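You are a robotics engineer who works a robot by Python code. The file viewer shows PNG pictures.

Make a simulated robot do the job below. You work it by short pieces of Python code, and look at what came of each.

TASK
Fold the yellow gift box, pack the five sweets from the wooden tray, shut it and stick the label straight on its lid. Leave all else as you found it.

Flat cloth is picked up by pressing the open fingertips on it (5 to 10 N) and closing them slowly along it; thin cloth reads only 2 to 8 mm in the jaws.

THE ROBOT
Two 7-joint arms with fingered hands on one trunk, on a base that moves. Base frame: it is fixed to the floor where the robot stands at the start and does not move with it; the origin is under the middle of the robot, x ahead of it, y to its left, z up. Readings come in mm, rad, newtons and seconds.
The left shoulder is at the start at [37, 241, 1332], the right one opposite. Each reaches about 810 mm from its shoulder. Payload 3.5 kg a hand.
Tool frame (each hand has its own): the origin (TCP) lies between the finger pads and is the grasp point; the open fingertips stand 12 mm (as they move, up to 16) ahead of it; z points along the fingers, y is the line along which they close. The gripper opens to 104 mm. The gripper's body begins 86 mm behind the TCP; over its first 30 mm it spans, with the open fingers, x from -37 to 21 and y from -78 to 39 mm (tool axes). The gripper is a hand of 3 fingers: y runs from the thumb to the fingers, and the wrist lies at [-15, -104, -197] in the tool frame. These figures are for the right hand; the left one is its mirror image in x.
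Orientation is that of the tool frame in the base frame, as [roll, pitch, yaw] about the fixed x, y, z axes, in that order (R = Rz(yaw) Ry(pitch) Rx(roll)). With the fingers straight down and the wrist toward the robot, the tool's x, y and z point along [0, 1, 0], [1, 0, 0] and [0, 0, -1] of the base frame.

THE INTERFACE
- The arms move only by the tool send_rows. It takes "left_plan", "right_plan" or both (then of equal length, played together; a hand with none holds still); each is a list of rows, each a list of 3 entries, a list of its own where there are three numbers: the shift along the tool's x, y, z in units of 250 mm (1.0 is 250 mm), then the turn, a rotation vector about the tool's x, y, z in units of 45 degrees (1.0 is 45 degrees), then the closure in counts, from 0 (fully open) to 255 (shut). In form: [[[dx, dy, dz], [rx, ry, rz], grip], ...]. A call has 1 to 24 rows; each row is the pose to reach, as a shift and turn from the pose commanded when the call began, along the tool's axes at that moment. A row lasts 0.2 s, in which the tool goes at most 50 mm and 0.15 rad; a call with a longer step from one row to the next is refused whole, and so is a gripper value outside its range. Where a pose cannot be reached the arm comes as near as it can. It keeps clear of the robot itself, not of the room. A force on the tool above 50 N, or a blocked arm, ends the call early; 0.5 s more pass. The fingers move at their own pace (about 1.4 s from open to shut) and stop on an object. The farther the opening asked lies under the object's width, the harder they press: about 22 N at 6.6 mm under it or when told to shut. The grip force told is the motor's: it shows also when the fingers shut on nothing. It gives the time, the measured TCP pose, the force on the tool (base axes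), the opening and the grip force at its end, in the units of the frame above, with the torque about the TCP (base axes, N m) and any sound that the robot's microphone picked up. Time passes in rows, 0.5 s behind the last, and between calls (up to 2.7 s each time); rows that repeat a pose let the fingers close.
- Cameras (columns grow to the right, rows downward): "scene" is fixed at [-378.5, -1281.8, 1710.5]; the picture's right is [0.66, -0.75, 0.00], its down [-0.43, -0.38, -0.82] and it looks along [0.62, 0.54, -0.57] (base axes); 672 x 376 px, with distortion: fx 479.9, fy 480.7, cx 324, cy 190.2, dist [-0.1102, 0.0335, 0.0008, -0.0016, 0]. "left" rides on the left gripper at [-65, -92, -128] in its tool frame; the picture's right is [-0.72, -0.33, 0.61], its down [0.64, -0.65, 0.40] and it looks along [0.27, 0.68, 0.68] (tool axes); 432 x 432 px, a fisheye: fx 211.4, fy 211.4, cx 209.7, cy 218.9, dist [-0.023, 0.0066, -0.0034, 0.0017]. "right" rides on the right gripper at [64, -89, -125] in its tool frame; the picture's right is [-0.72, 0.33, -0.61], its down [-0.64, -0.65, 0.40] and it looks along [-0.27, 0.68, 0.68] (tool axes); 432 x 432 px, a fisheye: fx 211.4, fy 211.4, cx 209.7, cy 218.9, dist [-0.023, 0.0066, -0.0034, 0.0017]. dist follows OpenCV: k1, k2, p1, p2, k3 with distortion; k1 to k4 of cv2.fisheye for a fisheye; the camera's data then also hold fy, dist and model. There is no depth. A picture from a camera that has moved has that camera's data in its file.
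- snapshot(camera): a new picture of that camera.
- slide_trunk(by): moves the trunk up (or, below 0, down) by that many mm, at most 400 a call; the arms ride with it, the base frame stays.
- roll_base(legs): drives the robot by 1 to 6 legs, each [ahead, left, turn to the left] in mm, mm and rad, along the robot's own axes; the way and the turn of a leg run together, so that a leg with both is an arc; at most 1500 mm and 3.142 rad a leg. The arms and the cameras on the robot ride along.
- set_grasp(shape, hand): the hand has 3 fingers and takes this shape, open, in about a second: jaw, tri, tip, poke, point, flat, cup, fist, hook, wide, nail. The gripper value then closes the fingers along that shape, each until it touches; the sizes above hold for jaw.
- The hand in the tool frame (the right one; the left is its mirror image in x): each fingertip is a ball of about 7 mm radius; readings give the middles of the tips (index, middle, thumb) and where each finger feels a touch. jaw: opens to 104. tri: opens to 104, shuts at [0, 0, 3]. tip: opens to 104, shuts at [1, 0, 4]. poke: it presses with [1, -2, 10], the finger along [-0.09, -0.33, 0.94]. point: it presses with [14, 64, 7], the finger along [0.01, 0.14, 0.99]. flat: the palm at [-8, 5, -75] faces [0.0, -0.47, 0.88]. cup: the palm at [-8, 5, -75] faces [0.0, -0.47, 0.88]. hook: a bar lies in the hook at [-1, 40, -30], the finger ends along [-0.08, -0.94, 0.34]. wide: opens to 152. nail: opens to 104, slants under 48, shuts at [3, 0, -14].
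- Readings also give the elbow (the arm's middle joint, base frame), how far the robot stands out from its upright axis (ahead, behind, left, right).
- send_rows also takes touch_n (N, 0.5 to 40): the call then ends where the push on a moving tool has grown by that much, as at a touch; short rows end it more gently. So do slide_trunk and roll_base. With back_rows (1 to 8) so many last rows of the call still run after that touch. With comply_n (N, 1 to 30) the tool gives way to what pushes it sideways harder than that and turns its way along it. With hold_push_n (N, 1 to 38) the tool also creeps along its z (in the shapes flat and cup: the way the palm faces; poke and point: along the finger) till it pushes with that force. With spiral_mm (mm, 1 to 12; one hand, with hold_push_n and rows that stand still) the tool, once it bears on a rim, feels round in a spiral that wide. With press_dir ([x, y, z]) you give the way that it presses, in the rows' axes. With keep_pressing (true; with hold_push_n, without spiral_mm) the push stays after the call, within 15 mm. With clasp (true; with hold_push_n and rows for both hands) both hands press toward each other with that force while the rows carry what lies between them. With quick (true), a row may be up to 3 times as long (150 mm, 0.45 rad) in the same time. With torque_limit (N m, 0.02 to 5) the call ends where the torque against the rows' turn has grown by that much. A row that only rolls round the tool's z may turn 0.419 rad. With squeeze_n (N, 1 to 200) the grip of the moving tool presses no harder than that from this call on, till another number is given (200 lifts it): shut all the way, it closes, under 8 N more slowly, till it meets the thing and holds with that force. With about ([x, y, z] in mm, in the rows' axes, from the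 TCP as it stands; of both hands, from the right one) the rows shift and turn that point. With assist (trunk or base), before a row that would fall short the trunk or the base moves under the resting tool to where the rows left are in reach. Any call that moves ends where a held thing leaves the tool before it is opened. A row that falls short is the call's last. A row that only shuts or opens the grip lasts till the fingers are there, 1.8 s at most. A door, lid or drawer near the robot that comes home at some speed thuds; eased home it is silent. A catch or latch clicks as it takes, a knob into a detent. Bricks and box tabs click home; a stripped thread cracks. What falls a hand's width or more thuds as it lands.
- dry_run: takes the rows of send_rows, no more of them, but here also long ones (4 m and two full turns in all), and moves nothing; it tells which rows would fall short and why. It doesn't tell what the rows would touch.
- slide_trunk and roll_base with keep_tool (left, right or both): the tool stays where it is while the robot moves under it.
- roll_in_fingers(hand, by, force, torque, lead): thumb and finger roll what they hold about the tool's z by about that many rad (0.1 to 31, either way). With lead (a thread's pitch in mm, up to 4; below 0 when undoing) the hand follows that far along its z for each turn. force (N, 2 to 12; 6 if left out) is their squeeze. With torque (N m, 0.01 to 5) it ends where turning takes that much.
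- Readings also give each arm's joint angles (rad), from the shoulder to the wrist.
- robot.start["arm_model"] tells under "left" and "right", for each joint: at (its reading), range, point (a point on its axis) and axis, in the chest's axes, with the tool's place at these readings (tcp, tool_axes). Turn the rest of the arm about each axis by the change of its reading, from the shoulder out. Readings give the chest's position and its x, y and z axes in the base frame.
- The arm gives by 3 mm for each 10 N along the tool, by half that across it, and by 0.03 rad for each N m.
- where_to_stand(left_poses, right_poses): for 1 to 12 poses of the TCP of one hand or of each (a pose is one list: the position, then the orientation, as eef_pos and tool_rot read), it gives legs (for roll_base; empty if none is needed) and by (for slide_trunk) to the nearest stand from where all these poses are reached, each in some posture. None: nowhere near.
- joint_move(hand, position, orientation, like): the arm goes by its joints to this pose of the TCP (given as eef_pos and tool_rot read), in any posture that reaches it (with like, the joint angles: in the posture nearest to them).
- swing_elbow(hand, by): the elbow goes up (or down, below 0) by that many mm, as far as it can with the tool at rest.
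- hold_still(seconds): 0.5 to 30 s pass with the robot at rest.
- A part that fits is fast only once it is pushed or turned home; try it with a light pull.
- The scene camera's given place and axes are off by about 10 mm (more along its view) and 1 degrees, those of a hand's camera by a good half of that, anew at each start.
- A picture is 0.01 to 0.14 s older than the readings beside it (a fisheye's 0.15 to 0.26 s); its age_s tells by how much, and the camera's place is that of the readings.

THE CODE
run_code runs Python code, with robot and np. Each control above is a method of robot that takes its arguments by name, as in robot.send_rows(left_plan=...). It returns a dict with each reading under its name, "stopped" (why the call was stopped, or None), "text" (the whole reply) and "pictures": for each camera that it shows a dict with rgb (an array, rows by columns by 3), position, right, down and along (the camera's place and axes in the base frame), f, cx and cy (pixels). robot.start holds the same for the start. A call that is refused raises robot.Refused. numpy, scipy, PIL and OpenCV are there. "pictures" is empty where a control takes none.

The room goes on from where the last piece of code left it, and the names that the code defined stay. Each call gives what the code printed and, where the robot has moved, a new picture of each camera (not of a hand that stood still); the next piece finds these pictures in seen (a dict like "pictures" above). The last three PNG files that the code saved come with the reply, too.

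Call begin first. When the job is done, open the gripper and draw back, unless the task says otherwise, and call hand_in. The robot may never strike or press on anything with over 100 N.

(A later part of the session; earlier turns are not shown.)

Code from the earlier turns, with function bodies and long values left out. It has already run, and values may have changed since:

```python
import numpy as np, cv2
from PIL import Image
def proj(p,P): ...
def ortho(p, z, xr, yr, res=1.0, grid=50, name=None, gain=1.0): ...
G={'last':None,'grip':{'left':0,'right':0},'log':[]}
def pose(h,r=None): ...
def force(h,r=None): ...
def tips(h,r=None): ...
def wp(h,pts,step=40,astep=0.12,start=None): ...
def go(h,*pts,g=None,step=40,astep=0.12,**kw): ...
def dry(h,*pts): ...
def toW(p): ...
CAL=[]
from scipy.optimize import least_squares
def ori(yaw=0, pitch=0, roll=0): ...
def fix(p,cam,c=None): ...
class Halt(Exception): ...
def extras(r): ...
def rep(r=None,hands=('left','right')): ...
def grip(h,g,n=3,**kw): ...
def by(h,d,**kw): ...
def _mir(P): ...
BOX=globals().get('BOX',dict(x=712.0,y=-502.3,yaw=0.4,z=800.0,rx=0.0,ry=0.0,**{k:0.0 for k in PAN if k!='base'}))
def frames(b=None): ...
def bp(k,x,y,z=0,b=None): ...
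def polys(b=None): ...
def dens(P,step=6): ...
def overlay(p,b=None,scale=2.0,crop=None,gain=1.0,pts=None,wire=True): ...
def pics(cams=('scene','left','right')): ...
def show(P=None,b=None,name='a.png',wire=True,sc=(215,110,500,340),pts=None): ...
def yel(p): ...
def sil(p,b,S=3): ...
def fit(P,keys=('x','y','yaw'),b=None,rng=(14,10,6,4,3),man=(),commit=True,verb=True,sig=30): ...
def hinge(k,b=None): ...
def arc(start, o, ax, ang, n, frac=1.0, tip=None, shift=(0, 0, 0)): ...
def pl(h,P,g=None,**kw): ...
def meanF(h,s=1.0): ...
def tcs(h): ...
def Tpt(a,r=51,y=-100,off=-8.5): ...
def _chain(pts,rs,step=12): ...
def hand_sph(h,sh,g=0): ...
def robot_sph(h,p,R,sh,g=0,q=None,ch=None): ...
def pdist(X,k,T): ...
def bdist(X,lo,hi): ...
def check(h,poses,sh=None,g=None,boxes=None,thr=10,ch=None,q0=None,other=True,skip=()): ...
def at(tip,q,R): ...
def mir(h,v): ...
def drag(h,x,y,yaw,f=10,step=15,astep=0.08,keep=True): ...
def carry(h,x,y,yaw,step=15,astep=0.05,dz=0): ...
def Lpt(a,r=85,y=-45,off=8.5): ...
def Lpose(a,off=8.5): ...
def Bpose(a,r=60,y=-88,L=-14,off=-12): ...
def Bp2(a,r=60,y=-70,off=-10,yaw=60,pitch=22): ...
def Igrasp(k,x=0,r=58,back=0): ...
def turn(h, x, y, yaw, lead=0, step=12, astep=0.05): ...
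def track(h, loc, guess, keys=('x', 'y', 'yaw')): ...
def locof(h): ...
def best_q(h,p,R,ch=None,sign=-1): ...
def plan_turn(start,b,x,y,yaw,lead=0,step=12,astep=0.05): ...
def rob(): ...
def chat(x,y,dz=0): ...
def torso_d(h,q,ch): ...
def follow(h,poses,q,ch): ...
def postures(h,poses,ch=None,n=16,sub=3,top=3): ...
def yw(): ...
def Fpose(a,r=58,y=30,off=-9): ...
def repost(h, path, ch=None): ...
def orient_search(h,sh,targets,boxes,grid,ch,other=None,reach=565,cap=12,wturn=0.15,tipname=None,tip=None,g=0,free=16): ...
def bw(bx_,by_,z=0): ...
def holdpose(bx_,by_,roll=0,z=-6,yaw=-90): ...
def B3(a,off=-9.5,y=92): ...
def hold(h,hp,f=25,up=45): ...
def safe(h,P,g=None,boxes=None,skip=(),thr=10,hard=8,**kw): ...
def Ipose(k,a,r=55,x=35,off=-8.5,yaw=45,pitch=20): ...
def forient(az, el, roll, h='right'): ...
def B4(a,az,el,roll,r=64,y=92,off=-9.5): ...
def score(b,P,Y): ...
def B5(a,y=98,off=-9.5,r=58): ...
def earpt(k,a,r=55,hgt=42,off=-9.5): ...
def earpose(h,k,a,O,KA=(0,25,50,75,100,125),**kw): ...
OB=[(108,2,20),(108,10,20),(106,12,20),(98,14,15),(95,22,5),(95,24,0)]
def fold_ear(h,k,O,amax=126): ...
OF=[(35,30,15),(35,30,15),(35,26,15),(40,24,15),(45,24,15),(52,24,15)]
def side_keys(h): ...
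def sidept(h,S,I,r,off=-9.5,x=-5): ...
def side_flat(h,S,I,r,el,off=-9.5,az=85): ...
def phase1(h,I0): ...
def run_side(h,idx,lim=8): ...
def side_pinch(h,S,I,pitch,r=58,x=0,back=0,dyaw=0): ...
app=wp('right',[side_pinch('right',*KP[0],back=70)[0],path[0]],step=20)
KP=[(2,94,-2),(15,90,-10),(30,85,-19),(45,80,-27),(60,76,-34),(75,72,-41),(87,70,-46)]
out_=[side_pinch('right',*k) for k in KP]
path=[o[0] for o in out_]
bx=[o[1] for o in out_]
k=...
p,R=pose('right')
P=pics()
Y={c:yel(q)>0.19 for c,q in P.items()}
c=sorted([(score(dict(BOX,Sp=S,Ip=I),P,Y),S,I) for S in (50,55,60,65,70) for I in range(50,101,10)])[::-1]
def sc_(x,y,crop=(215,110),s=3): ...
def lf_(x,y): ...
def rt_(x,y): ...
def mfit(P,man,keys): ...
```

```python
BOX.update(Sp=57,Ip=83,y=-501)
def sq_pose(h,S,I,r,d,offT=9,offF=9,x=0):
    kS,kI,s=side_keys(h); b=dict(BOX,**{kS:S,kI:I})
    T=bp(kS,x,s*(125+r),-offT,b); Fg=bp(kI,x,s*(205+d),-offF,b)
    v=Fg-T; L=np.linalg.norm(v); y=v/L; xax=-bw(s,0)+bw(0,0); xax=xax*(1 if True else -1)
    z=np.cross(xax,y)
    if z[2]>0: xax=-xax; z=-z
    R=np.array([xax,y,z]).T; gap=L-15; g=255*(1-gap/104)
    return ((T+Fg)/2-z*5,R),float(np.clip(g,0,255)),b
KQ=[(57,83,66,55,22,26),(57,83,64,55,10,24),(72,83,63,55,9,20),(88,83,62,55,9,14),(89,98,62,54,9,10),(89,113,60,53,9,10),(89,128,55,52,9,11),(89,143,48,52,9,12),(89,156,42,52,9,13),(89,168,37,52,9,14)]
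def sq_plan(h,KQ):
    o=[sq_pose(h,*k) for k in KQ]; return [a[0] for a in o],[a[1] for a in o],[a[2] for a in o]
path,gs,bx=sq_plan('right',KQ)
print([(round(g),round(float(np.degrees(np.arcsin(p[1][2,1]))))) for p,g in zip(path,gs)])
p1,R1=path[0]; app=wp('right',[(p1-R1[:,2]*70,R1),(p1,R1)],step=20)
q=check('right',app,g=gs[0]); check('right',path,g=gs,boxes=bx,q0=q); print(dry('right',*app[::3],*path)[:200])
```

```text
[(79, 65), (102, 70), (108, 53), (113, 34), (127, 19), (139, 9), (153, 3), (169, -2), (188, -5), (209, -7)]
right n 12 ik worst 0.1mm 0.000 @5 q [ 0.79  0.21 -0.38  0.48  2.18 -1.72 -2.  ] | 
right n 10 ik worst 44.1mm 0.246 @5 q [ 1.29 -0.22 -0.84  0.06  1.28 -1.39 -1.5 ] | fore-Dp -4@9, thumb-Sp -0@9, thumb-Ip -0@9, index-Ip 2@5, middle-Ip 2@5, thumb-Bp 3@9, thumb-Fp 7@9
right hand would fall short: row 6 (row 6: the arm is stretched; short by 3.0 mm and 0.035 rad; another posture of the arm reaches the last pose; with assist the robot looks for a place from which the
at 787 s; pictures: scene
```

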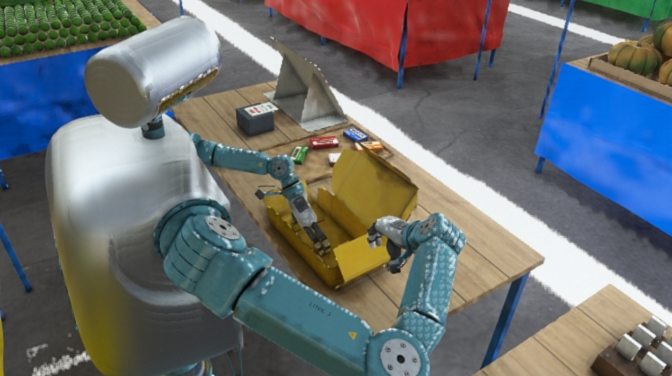

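```python
def thumb_pose(h,S,I,r,offT,pitch,g):
    kS,kI,s=side_keys(h); b=dict(BOX,**{kS:S,kI:I}); R=ori(s*90+yw(),pitch)
    return at((0,-(7.5+52*(1-g/255)),4),bp(kS,0,s*(125+r),-offT,b),R),g,b
def sq_all(h,S0,I0):
    o=[thumb_pose(h,S0,I0,66,22,33,10),thumb_pose(h,S0+2,I0,63,10,33,10),thumb_pose(h,74,I0,62,9,33,10),thumb_pose(h,87,I0,62,9,33,10)]+[sq_pose(h,*k) for k in KQ[3:]]
    return [a[0] for a in o],[a[1] for a in o],[a[2] for a in o]
path,gs,bx=sq_all('right',57,83)
p1,R1=path[0]; app=wp('right',[(p1-R1[:,2]*75+[0,0,10],R1),(p1,R1)],step=20)
q=check('right',app,g=gs[0]); check('right',path,g=gs,boxes=bx,q0=q); t=dry('right',*app[::3],*path); print(t[:200])
if 'every row' in t:
    safe('right',app,gs[0])
    for i in range(1,8):
        Pq=wp('right',[path[i]],step=5,astep=0.05); g0=G['grip']['right']
        r=pl('right',Pq,list(np.linspace(g0,gs[i],len(Pq)+1)[1:]),squeeze_n=22); print(i,np.round(force('right'),1),r['right_finger_gap'],r['right_grasp_force'],tcs('right'))
        if np.linalg.norm(force('right'))>12: break
    BOX.update({k:bx[i][k] for k in('Sp','Ip')}); P=show()
```

```text
right n 10 ik worst 0.0mm 0.000 @4 q [ 0.78  0.47 -0.79  1.23  1.98 -1.15 -1.48] | middle-Ip -4@9, index-Ip -4@9, thumb-Sp 8@9, thumb-Ip 8@9
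right n 11 ik worst 0.1mm 0.000 @6 q [ 1.05  0.35 -1.18  1.34  1.34 -1.19 -0.81] | thumb-Sp -4@1, thumb-Ip -4@1, middle-Ip -4@0, index-Ip -4@0, thumb-Bp 3@10, thumb-Fp 7@10
every row is in reach
right fingertips at the last pose, as now bent (base frame): [[374.0, -745.0, 834.0], [390.0, -749.0, 833.0], [363.0, -806.0, 843.0]]
right n 10 ik worst 0.0mm 0.000 @4 q [ 0.78  0.47 -0.79  1.23  1.98 -1.15 -1.48] | middle-Ip -4@9, index-Ip -4@9, thumb-Sp 8@9, thumb-Ip 8@9
1 [ 0.  -1.  -0.1] 96.4 0.0 [None, None, array([-0.7,  3.2, 14.9])]
2 [-0.2 -0.6 -1.5] 95.9 0.0 [None, None, array([-1.1,  4.2,  6.4])]
3 [ 0.2 -1.5 -1. ] 92.0 0.1 [None, None, array([-0.5,  5.8,  1.5])]
4 [-0.1 -2.7 -1.7] 71.7 19.3 [None, None, array([ 0.6,  5.7, -0.2])]
5 [-0.4 -2.  -0.4] 43.6 3.2 [array([-4. ,  2.9, -7.1]), None, array([-0.6,  5.4, -0. ])]
6 [0.4 0.4 1.2] 47.8 0.1 [None, array([ 2.1, -2. , -8.1]), None]
7 [-1.3 -1.9  5.5] 36.6 2.6 [array([-1.3, -3.9, -3.3]), array([ 3.7, -3. , -8.2]), array([-0.2,  7.4, -0. ])]
at 799 s; pictures: scene, right, a.png, as.png
```

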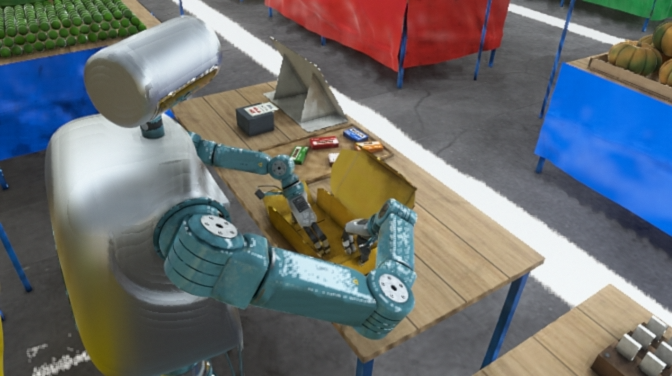

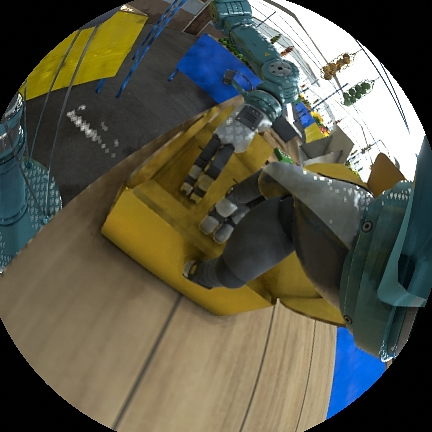

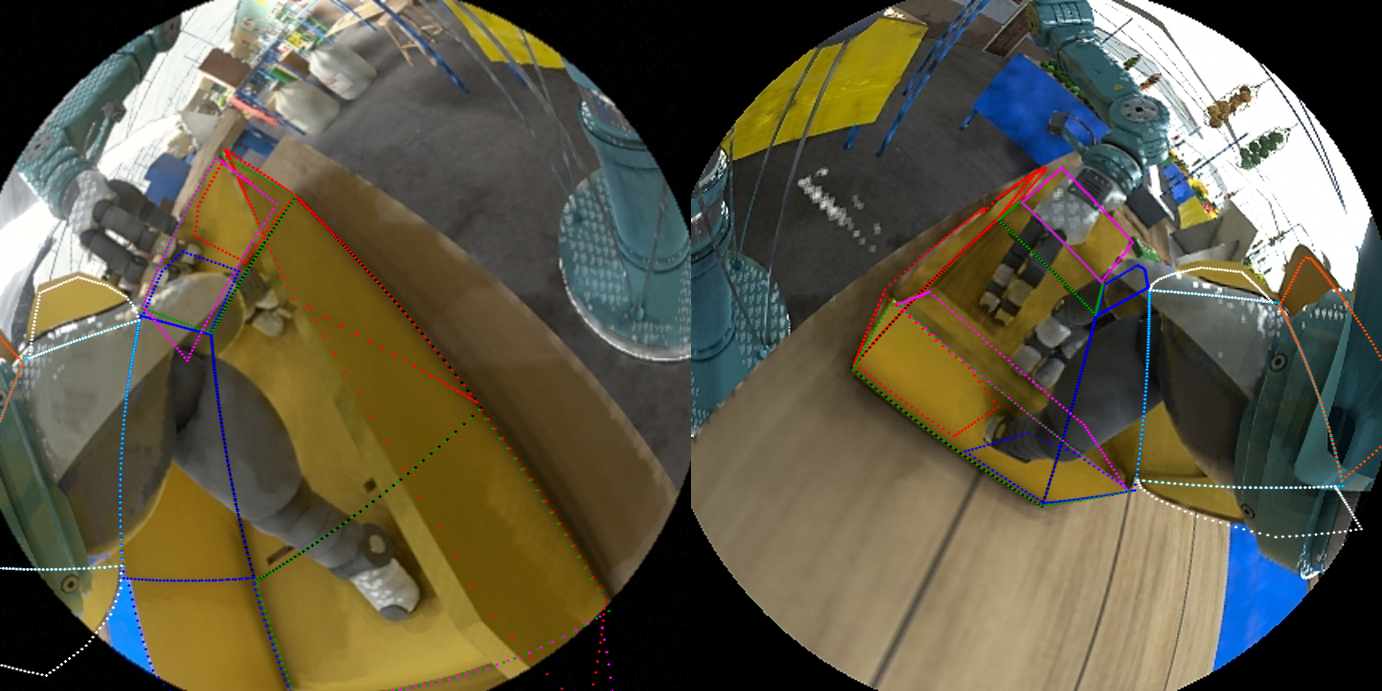

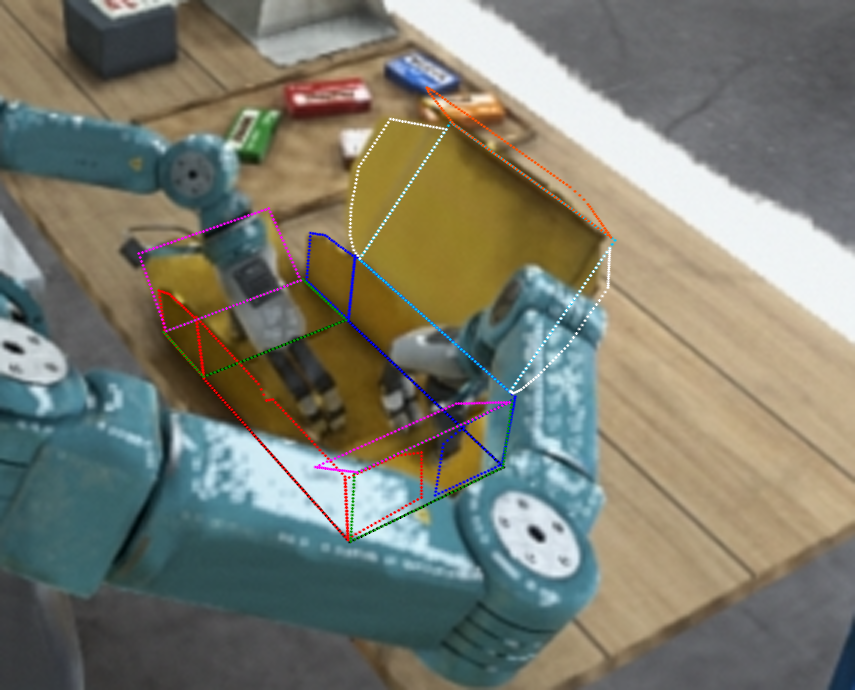

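```python
more=[sq_pose('right',89,176,34,52,9,15)]
path+= [m[0] for m in more]; gs+=[m[1] for m in more]; bx+=[m[2] for m in more]
def sq_run(h,idx,lim=14):
    for i in idx:
        Pq=wp(h,[path[i]],step=4,astep=0.05); g0=G['grip'][h]
        r=pl(h,Pq,list(np.linspace(g0,gs[i],len(Pq)+1)[1:]),squeeze_n=22); print(i,round(gs[i]),np.round(force(h),1),r[h+'_finger_gap'],r[h+'_grasp_force'],tcs(h),{k:v for k,v in extras(r).items() if 'touch' not in k and 'press' not in k and 'stops' not in k})
        if np.linalg.norm(force(h))>lim: break
    return i
i=sq_run('right',range(8,12))
BOX.update({k:bx[i][k] for k in('Sp','Ip')}); P=show()
```

```text
8 169 [ 0.3 -0.4  3.4] 35.8 6.3 [array([ 0.4, -4.7, -3.1]), array([ 4. , -1.5, -8. ]), array([0.3, 6.1, 0.8])] {}
9 188 [ 1.  -3.4  6.6] 26.2 5.1 [array([ 0.9, -5.7, -1.4]), None, array([-0.5,  4.5,  0.3])] {}
10 209 [ 0.1 -1.8 10.7] 22.3 18.3 [array([ 0.7, -4. , -1.5]), array([ 4.2, -4. , -4.6]), array([-0.7,  4. , -0.6])] {}
11 223 [-0.5  5.5 22.1] 22.8 21.6 [array([-0. , -3.1, -1.6]), array([ 1.5, -3.8, -6.7]), array([0.4, 5.1, 1.4])] {}
at 803 s; pictures: scene, right, a.png, as.png
```

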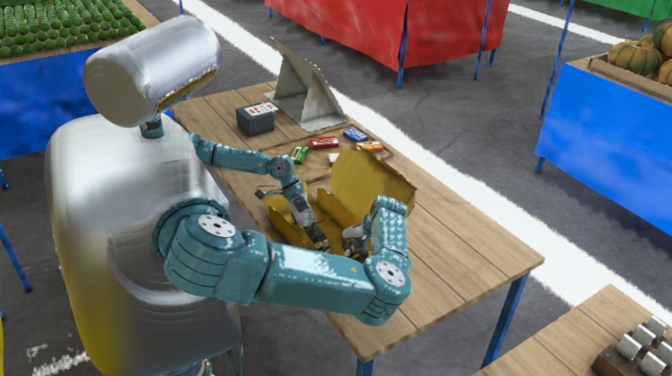

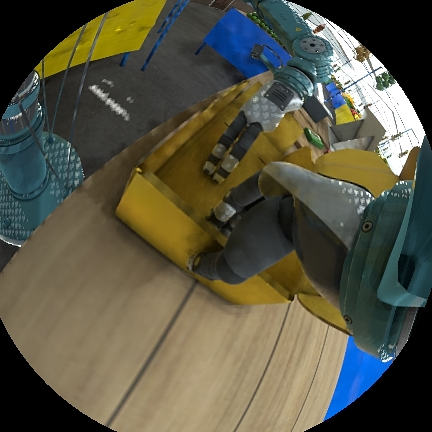

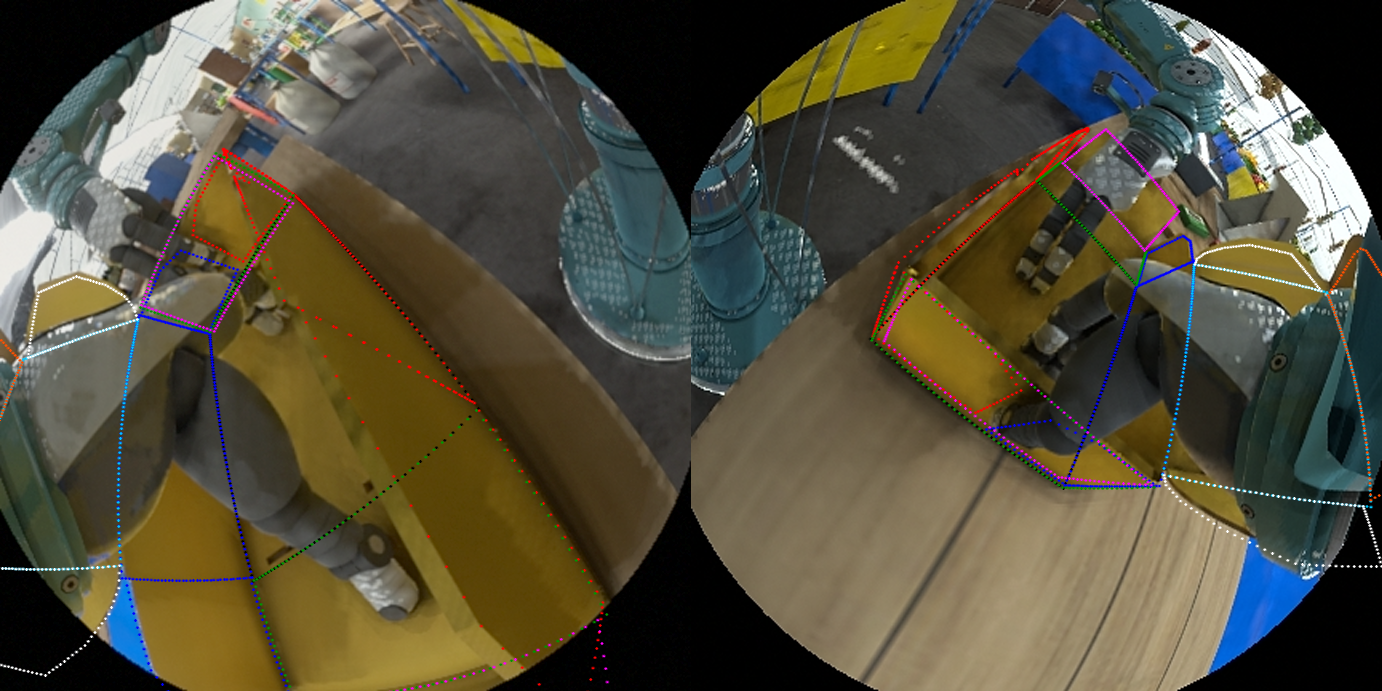

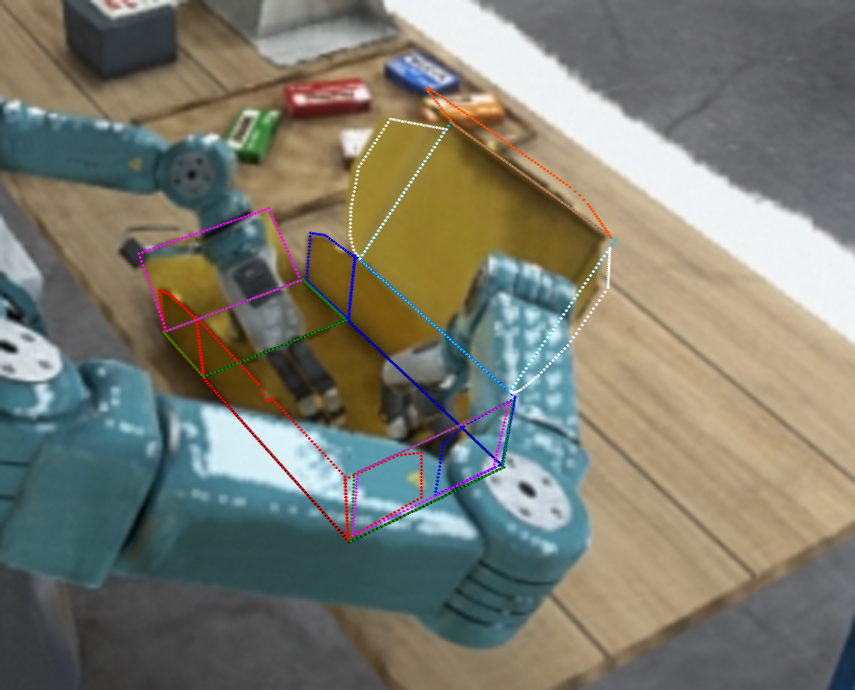

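```python
print(G['last']['right_fingertips'], np.round([frames()['base'][0].T@(t-frames()['base'][1]) for t in tips('right')],1))
for i in range(3):
    r=by('right',[0,1,2.5],step=2,g=255); print(np.round(force('right'),1),r['right_finger_gap'],r['right_grasp_force'],r['right_fingertips'],[k for k in extras(r)])
print(r['text'])
```

```text
[[5.8, 15.9, 2.7], [-11.7, 18.0, 1.8], [0.9, -16.3, 2.2]] [[  6.7  99.5  36.9]
 [-10.8  97.2  37.6]
 [  1.7 131.3  41.8]]
[-0.6  5.4 16.3] 22.8 22.3 [[5.8, 15.9, 2.7], [-10.5, 18.0, 1.7], [0.9, -16.3, 2.2]] ['left_still pressing with', 'left_touch', 'right_touch', 'stops so far']
[ 0.7  3.4 13.5] 22.5 21.9 [[5.8, 15.9, 2.7], [-10.5, 18.0, 1.7], [0.9, -16.3, 2.2]] ['left_still pressing with', 'left_touch', 'right_touch', 'stops so far']
[0.3 3.1 8.9] 22.2 22.1 [[5.8, 15.9, 2.7], [-11.3, 17.5, 3.6], [0.9, -16.3, 2.2]] ['left_still pressing with', 'left_touch', 'right_touch', 'stops so far']
time: 805.0
left_eef_pos: [405.0, -579.5, 793.3]
left_tool_rot: [3.121, -0.203, -0.295]
left_contact_force: [0.9, -0.3, 23.6]
left_still pressing with: 25
left_ft_torque: [-0.22, 0.16, 0.13]
left_finger_gap: 151.6
left_grasp_force: 0.0
left_shape: wide
left_fingertips: [[-5.5, 82.2, -13.8], [10.9, 83.5, -12.5], [-0.1, -84.5, -18.0]]
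left_touch: [[-8.9, 84.8, -9.0], [6.9, 86.6, -6.2], [-1.3, -85.4, -12.0]]
left_joint angles: [0.635, 0.724, -0.911, 1.641, -1.824, 0.927, 2.049]
left_elbow: [250.0, -245.1, 1032.2]
right_eef_pos: [373.3, -773.0, 845.6]
right_tool_rot: [-2.996, 0.001, 2.864]
right_contact_force: [1.3, 2.8, 8.9]
right_ft_torque: [0.26, -0.11, -0.03]
right_finger_gap: 22.2
right_grasp_force: 22.1
right_shape: jaw
right_fingertips: [[5.8, 15.9, 2.7], [-11.3, 17.5, 3.6], [0.9, -16.3, 2.2]]
right_touch: [[5.9, 13.3, 5.0], [-13.8, 15.2, 9.6], [0.2, -11.0, 1.4]]
right_joint angles: [1.176, 0.365, -1.381, 1.337, 1.461, -1.082, -0.771]
right_elbow: [128.2, -990.2, 1094.4]
right joints allow a turn about the tool's z of: [2.443, -0.873]
trunk travel left (down, up): [-328.0, 426.0]
robot x, y, heading: [-69.0, -583.0, -0.325]
stands out: [547.0, 240.0, 501.0, 393.0]
chest position: [-33.7, -594.9, 1234.0]
chest axes: [[0.9422, -0.3184, -0.1043], [0.3201, 0.9474, 0.0001], [0.0988, -0.0335, 0.9945]]
stops so far: 2, the hardest at 64 N
at 805 s; pictures: scene
```

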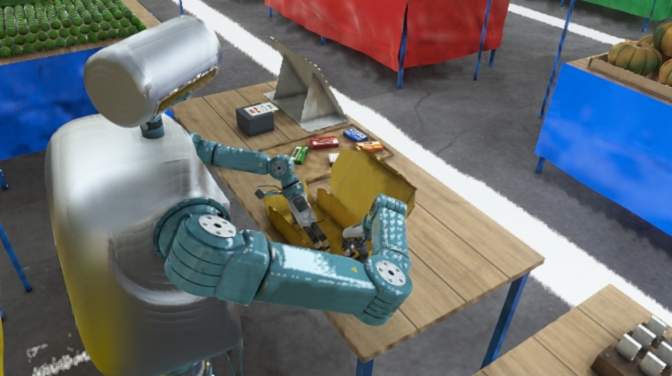

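```python
import inspect
print(rep())
print(BOX)
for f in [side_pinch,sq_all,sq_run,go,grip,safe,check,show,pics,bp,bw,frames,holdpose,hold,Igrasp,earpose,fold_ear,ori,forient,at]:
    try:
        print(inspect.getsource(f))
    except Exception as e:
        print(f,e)
import os
print(os.listdir('.'))
```

```text
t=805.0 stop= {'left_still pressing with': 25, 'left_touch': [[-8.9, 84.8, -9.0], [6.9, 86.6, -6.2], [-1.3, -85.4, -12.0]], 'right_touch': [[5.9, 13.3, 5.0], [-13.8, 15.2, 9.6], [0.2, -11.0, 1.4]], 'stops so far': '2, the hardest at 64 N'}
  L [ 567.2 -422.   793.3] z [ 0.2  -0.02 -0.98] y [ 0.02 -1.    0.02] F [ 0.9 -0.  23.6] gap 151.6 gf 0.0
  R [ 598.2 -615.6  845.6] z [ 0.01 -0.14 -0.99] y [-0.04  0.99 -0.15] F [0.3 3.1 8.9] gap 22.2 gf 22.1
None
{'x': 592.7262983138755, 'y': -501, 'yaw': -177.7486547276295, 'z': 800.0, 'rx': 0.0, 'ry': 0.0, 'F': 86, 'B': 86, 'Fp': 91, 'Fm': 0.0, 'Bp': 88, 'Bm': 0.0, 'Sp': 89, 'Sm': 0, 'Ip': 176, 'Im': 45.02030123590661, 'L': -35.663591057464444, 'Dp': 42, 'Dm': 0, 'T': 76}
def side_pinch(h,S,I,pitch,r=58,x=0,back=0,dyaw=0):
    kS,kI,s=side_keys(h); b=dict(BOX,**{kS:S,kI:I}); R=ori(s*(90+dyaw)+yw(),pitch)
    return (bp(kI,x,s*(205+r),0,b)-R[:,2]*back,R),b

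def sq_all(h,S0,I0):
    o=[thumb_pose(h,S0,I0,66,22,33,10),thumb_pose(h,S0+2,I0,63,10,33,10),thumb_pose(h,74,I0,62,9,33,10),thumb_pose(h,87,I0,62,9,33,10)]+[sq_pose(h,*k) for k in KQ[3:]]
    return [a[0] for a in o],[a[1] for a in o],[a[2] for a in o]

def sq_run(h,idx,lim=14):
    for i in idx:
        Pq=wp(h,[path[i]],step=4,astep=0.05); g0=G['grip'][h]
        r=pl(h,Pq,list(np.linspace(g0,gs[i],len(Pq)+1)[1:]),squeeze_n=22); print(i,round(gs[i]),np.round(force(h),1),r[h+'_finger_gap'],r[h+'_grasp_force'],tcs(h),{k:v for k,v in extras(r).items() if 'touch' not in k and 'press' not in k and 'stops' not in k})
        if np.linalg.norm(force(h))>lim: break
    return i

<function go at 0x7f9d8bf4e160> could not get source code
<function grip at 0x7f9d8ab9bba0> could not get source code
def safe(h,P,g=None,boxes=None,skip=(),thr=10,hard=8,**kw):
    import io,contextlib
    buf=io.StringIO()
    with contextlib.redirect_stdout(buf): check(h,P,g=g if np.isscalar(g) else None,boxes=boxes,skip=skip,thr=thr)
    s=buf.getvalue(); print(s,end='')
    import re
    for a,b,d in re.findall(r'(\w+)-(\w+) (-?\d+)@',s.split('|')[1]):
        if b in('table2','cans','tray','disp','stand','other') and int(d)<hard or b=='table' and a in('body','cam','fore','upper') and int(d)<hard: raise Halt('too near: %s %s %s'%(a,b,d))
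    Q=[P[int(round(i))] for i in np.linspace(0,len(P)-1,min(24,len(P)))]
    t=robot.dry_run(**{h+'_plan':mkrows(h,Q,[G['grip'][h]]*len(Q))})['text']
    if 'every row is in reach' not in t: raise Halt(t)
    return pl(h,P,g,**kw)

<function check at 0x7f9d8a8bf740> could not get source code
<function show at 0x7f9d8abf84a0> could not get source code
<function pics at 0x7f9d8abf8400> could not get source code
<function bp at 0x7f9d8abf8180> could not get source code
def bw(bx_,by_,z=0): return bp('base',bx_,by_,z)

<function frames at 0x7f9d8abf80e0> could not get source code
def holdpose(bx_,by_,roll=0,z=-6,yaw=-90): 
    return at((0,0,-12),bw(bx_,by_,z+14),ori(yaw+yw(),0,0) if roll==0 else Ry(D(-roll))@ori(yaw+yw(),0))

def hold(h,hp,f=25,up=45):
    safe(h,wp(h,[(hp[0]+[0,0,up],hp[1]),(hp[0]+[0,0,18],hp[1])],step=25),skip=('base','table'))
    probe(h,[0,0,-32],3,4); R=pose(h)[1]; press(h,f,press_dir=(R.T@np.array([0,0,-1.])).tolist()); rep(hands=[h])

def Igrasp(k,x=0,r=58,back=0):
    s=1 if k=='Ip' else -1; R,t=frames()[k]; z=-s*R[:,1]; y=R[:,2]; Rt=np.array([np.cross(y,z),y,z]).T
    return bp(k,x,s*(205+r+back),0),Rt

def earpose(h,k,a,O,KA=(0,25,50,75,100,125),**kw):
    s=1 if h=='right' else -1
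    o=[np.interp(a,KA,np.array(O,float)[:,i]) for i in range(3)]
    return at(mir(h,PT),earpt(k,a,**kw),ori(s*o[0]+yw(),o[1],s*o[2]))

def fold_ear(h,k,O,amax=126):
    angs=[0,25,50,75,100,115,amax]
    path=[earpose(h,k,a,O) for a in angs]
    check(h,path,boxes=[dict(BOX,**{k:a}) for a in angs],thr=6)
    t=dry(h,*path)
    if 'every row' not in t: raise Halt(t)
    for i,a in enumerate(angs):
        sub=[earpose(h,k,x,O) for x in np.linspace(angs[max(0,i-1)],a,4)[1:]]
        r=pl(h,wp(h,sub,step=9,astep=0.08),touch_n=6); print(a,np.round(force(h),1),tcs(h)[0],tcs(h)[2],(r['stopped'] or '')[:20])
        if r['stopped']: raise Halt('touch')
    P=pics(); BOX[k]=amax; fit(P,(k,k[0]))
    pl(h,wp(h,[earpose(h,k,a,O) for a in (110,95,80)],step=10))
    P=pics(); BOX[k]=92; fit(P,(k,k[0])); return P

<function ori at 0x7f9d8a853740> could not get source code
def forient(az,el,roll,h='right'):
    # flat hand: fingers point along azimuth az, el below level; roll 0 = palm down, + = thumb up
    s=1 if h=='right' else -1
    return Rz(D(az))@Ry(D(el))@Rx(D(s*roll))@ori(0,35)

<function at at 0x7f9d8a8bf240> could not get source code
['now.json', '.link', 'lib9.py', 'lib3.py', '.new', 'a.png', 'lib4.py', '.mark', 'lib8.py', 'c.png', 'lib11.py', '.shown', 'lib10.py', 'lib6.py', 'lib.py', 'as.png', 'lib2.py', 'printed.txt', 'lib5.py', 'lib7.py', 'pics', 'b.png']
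at 805 s; pictures: none, as the robot has not moved
```

```python
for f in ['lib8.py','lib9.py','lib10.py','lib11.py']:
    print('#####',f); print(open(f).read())
print(KQ, OB, OF)
P=pics(); show(P)
```

```text
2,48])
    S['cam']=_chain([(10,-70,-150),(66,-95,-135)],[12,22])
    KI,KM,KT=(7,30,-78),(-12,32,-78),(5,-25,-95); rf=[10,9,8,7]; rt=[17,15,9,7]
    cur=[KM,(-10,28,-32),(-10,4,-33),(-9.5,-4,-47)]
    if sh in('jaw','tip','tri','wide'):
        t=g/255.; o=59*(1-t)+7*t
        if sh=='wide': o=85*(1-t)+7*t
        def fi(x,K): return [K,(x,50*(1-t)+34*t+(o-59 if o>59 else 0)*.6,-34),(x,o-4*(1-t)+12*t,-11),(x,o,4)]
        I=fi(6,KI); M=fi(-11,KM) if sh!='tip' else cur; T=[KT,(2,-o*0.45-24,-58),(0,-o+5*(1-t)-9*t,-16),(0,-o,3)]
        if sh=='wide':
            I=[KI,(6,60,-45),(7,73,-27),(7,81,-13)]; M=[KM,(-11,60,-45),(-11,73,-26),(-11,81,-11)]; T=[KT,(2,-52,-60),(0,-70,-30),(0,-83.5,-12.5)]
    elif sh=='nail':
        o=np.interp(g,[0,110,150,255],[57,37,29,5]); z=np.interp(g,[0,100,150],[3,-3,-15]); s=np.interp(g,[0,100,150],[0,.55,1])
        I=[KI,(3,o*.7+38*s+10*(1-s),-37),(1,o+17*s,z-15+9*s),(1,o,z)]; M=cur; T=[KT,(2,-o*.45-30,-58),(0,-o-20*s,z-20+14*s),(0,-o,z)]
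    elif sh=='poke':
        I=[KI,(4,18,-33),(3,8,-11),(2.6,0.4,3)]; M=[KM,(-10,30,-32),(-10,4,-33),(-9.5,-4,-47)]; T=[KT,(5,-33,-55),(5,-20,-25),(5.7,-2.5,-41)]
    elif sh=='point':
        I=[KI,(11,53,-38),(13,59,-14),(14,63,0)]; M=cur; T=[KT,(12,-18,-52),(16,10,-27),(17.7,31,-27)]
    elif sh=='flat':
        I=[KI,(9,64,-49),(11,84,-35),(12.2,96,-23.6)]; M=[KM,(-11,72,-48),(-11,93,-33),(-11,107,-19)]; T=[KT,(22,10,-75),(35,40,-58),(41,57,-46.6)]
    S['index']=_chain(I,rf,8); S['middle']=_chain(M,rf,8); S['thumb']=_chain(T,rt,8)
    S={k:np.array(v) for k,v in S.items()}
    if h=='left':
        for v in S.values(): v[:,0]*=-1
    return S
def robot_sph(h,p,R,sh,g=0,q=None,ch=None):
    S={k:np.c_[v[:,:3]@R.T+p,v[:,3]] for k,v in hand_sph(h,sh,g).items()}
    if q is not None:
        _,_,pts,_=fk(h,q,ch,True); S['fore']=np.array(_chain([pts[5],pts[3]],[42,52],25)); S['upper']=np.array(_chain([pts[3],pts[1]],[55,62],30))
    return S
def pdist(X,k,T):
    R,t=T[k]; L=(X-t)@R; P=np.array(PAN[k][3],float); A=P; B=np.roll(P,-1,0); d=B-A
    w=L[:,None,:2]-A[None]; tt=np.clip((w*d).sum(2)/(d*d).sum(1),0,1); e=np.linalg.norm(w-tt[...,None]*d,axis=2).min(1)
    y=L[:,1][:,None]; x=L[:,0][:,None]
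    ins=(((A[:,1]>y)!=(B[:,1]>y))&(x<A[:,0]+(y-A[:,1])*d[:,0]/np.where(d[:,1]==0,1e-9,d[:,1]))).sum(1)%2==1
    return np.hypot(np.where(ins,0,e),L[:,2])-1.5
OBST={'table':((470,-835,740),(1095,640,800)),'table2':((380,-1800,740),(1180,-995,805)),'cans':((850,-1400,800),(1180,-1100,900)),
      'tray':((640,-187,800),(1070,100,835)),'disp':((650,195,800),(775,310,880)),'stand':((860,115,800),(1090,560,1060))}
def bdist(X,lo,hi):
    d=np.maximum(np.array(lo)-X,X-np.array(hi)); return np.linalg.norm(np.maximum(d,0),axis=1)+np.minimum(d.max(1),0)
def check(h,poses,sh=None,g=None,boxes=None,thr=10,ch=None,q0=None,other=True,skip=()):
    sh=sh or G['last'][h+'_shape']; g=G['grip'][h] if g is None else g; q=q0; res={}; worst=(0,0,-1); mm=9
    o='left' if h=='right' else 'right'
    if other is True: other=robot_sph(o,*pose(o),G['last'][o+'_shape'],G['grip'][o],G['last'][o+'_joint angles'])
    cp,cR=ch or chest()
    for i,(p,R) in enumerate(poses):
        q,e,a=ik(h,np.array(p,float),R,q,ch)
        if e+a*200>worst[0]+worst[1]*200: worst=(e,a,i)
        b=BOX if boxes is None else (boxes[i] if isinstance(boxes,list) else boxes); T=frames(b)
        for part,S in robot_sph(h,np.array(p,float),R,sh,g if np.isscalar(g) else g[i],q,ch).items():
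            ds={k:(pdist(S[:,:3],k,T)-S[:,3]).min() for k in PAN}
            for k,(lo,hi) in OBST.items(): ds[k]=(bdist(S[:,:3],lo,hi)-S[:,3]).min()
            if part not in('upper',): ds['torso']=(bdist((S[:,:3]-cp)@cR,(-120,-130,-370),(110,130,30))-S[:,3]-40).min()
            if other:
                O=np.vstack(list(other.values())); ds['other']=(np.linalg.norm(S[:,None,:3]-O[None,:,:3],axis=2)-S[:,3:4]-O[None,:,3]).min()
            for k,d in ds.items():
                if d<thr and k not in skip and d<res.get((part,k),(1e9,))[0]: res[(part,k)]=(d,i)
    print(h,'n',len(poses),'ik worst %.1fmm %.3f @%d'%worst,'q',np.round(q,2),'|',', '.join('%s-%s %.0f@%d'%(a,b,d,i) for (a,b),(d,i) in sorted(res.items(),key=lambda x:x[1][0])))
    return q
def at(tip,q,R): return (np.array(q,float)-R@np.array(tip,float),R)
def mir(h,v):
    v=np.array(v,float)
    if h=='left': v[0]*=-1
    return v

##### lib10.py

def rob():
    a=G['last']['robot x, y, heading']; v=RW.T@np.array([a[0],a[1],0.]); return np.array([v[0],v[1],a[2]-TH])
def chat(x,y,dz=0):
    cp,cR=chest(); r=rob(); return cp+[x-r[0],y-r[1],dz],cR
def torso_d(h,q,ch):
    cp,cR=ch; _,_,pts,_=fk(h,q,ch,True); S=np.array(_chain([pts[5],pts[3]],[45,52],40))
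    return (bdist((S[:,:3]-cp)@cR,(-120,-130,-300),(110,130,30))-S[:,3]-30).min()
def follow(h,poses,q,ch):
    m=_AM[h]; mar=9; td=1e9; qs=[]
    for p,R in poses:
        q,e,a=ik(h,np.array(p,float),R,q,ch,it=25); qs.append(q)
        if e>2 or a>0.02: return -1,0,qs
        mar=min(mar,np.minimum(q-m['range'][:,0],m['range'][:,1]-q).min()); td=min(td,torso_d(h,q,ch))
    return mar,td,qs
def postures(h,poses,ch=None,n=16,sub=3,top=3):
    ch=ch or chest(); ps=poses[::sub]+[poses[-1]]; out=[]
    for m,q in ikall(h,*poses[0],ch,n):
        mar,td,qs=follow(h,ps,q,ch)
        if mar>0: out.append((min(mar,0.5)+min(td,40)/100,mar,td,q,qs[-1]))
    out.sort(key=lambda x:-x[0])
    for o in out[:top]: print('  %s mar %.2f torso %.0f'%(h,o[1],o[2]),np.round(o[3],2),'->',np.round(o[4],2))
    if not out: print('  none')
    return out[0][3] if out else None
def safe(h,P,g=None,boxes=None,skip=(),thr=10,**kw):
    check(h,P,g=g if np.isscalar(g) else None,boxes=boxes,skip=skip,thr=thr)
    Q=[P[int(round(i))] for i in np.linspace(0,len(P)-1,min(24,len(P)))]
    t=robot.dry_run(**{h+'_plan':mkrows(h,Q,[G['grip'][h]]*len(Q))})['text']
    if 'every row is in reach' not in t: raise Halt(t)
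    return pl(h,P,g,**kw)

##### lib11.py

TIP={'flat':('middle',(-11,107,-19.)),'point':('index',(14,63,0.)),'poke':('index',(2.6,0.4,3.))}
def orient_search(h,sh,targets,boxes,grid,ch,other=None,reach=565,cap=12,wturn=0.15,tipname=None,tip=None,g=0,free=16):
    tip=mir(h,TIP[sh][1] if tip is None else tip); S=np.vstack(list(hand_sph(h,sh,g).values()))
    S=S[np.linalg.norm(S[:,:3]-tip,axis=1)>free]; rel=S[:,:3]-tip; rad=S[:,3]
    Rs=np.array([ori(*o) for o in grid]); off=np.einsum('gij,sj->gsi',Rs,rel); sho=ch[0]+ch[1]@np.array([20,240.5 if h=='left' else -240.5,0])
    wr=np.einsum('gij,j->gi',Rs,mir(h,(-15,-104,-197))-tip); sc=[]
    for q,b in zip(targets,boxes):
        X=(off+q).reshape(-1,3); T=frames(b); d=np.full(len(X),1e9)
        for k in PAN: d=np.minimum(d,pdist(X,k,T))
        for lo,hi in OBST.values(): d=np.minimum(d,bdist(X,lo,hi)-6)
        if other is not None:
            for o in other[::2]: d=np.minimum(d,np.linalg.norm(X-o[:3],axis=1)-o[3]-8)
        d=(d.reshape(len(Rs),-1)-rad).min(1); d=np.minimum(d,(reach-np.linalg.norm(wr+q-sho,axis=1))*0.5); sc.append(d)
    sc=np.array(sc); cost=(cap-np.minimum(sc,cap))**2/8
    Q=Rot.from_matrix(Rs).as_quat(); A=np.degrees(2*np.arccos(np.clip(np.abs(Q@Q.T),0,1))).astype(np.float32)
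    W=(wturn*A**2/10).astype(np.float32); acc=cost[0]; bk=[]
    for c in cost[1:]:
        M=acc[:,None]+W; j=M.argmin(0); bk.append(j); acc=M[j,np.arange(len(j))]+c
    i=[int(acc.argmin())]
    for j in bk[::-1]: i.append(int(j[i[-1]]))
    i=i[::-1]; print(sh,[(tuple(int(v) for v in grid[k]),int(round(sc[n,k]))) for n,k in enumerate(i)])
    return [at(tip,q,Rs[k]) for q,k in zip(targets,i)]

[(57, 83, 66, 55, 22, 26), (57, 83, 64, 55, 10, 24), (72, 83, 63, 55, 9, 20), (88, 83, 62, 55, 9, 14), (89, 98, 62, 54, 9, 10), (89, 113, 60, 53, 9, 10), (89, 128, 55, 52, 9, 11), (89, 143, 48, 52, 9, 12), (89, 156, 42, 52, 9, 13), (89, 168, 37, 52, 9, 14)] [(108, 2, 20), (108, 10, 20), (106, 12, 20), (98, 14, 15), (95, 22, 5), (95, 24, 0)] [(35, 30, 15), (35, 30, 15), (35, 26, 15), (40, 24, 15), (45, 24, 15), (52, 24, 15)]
at 805 s; pictures: a.png, as.png
```

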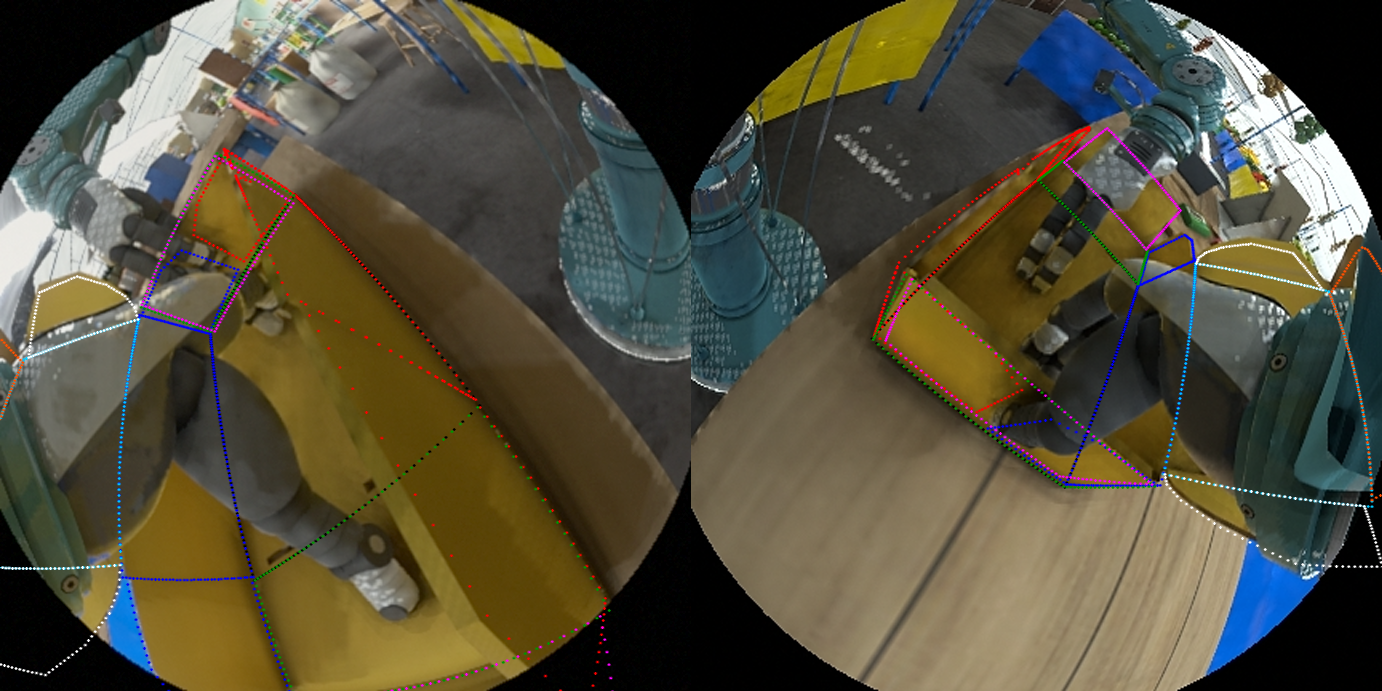

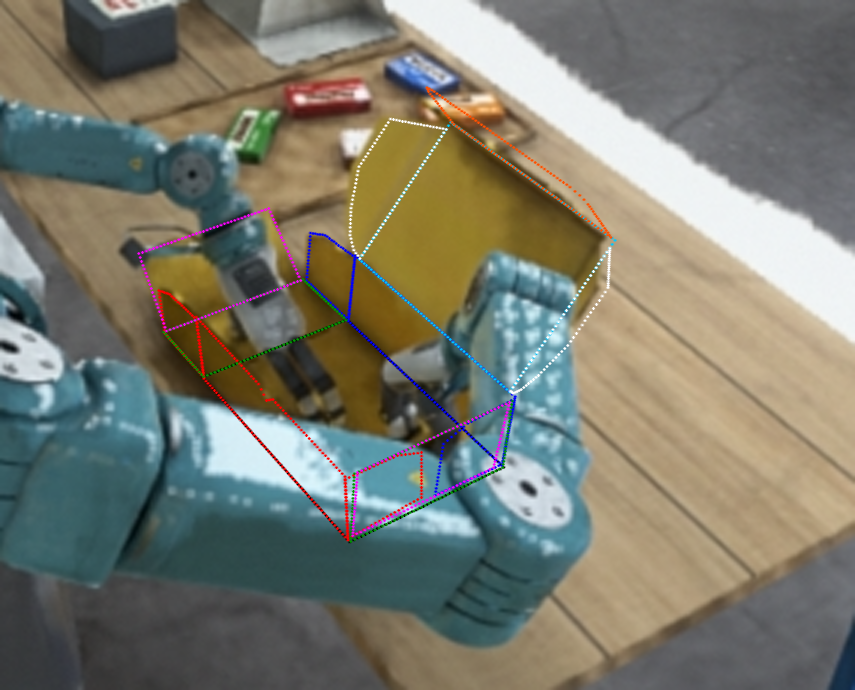

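```python
Image.fromarray(overlay(P['left'],None,5,(60,70,240,250),1.4,None,False)).save('a.png')
Image.fromarray(overlay(P['right'],None,4,(90,130,330,330),1.2,None,False)).save('b.png')
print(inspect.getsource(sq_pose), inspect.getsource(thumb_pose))
print(G['last'].keys())
```

```text
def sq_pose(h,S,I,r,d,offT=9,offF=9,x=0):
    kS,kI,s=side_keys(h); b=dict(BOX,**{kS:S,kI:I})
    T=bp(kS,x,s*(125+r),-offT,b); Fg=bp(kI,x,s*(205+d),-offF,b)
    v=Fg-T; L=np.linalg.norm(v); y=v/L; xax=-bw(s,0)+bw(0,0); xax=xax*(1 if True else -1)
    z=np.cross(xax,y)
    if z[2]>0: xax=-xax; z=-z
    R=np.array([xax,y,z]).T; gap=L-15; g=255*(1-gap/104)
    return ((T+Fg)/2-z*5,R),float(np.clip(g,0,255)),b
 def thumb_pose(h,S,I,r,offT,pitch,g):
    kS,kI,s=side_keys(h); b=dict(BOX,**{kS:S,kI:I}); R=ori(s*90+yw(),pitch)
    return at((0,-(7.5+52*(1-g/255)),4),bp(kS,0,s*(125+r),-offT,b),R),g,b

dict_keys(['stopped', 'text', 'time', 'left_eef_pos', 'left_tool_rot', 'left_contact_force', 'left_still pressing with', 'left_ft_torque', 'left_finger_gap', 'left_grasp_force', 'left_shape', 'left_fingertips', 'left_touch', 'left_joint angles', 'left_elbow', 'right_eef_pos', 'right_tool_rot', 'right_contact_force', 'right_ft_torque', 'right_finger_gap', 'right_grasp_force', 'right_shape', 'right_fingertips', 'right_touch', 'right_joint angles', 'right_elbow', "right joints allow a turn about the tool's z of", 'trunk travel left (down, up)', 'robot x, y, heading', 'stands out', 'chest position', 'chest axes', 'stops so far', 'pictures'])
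at 805 s; pictures: a.png, b.png
```

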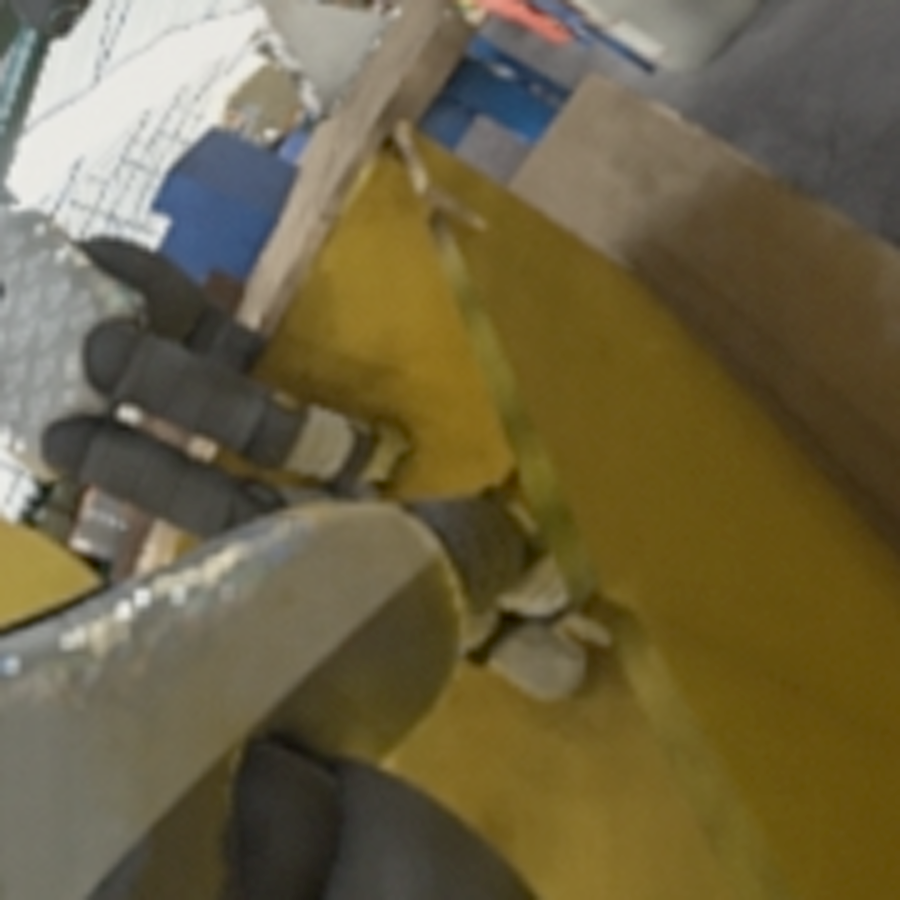

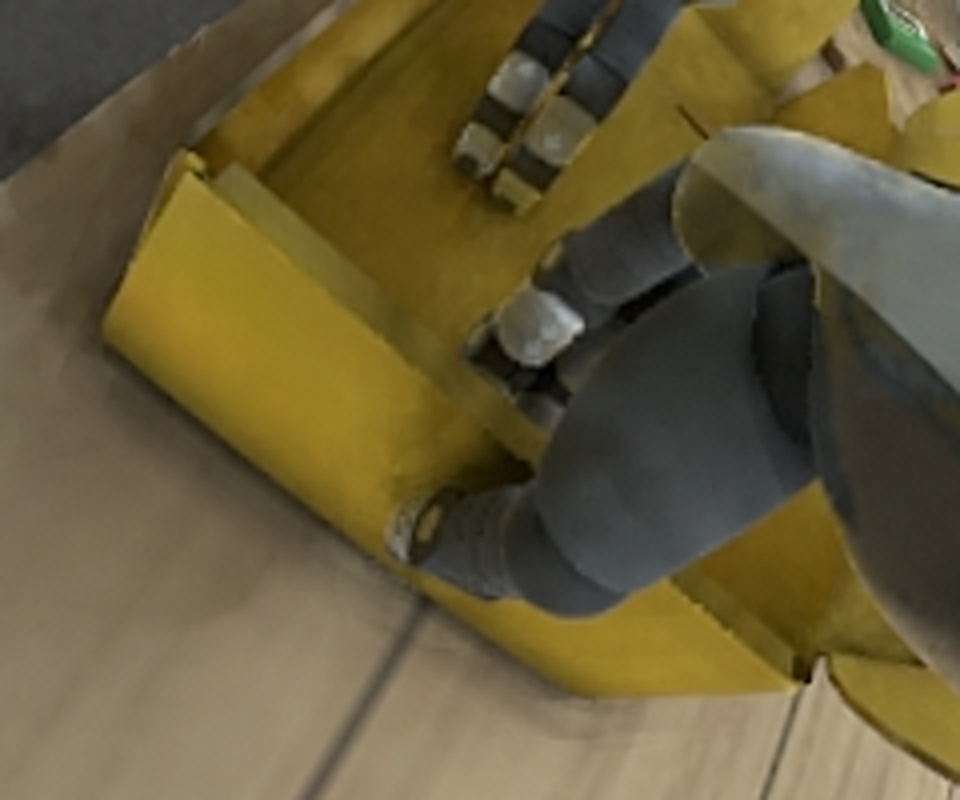

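```python
print(CAL[0].keys())
for i,c in enumerate(CAL):
    print(i,{k:np.round(toW(v)['position']).tolist() for k,v in c.items() if isinstance(v,dict) and 'position' in v})
```

```text
dict_keys(['cam', 'p', 'tag'])
0 {'p': [465.0, -1253.0, 1710.0]}
1 {'p': [439.0, -435.0, 1131.0]}
2 {'p': [349.0, 170.0, 1259.0]}
3 {'p': [465.0, -1253.0, 1710.0]}
4 {'p': [373.0, -117.0, 1256.0]}
5 {'p': [166.0, 293.0, 1280.0]}
6 {'p': [465.0, -1253.0, 1710.0]}
7 {'p': [466.0, -686.0, 1257.0]}
8 {'p': [401.0, -230.0, 1281.0]}
9 {'p': [465.0, -1253.0, 1710.0]}
10 {'p': [652.0, -473.0, 1205.0]}
11 {'p': [543.0, -151.0, 1209.0]}
12 {'p': [622.0, -181.0, 1123.0]}
13 {'p': [698.0, -406.0, 1119.0]}
14 {'p': [521.0, -6.0, 1129.0]}
15 {'p': [717.0, -602.0, 1124.0]}
16 {'p': [502.0, -250.0, 1041.0]}
17 {'p': [561.0, -419.0, 1038.0]}
18 {'p': [590.0, -161.0, 1027.0]}
19 {'p': [852.0, -611.0, 1003.0]}
20 {'p': [688.0, -292.0, 940.0]}
at 805 s; pictures: none, as the robot has not moved
```

```python
ims=[]
for i in (17,18,20,16):
    c=CAL[i]; p=c['p']
    try: q=fix(p,c['cam'])
    except Exception as e: print(e); q=p
    print(i,c['cam'],c['tag'],np.round(q['position']))
    ims.append(ortho(q,803,(610,815),(-400,-190),0.4,0,None,1.1))
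Image.fromarray(np.vstack([np.hstack(ims[:2]),np.hstack(ims[2:])])).save('a.png')
```

```text
17 right v3 [ 383. -576. 1045.]
18 left v4 [ 517. -343. 1026.]
20 right close [ 546. -496.  951.]
16 left v3 [ 406. -393. 1042.]
at 805 s; pictures: a.png
```

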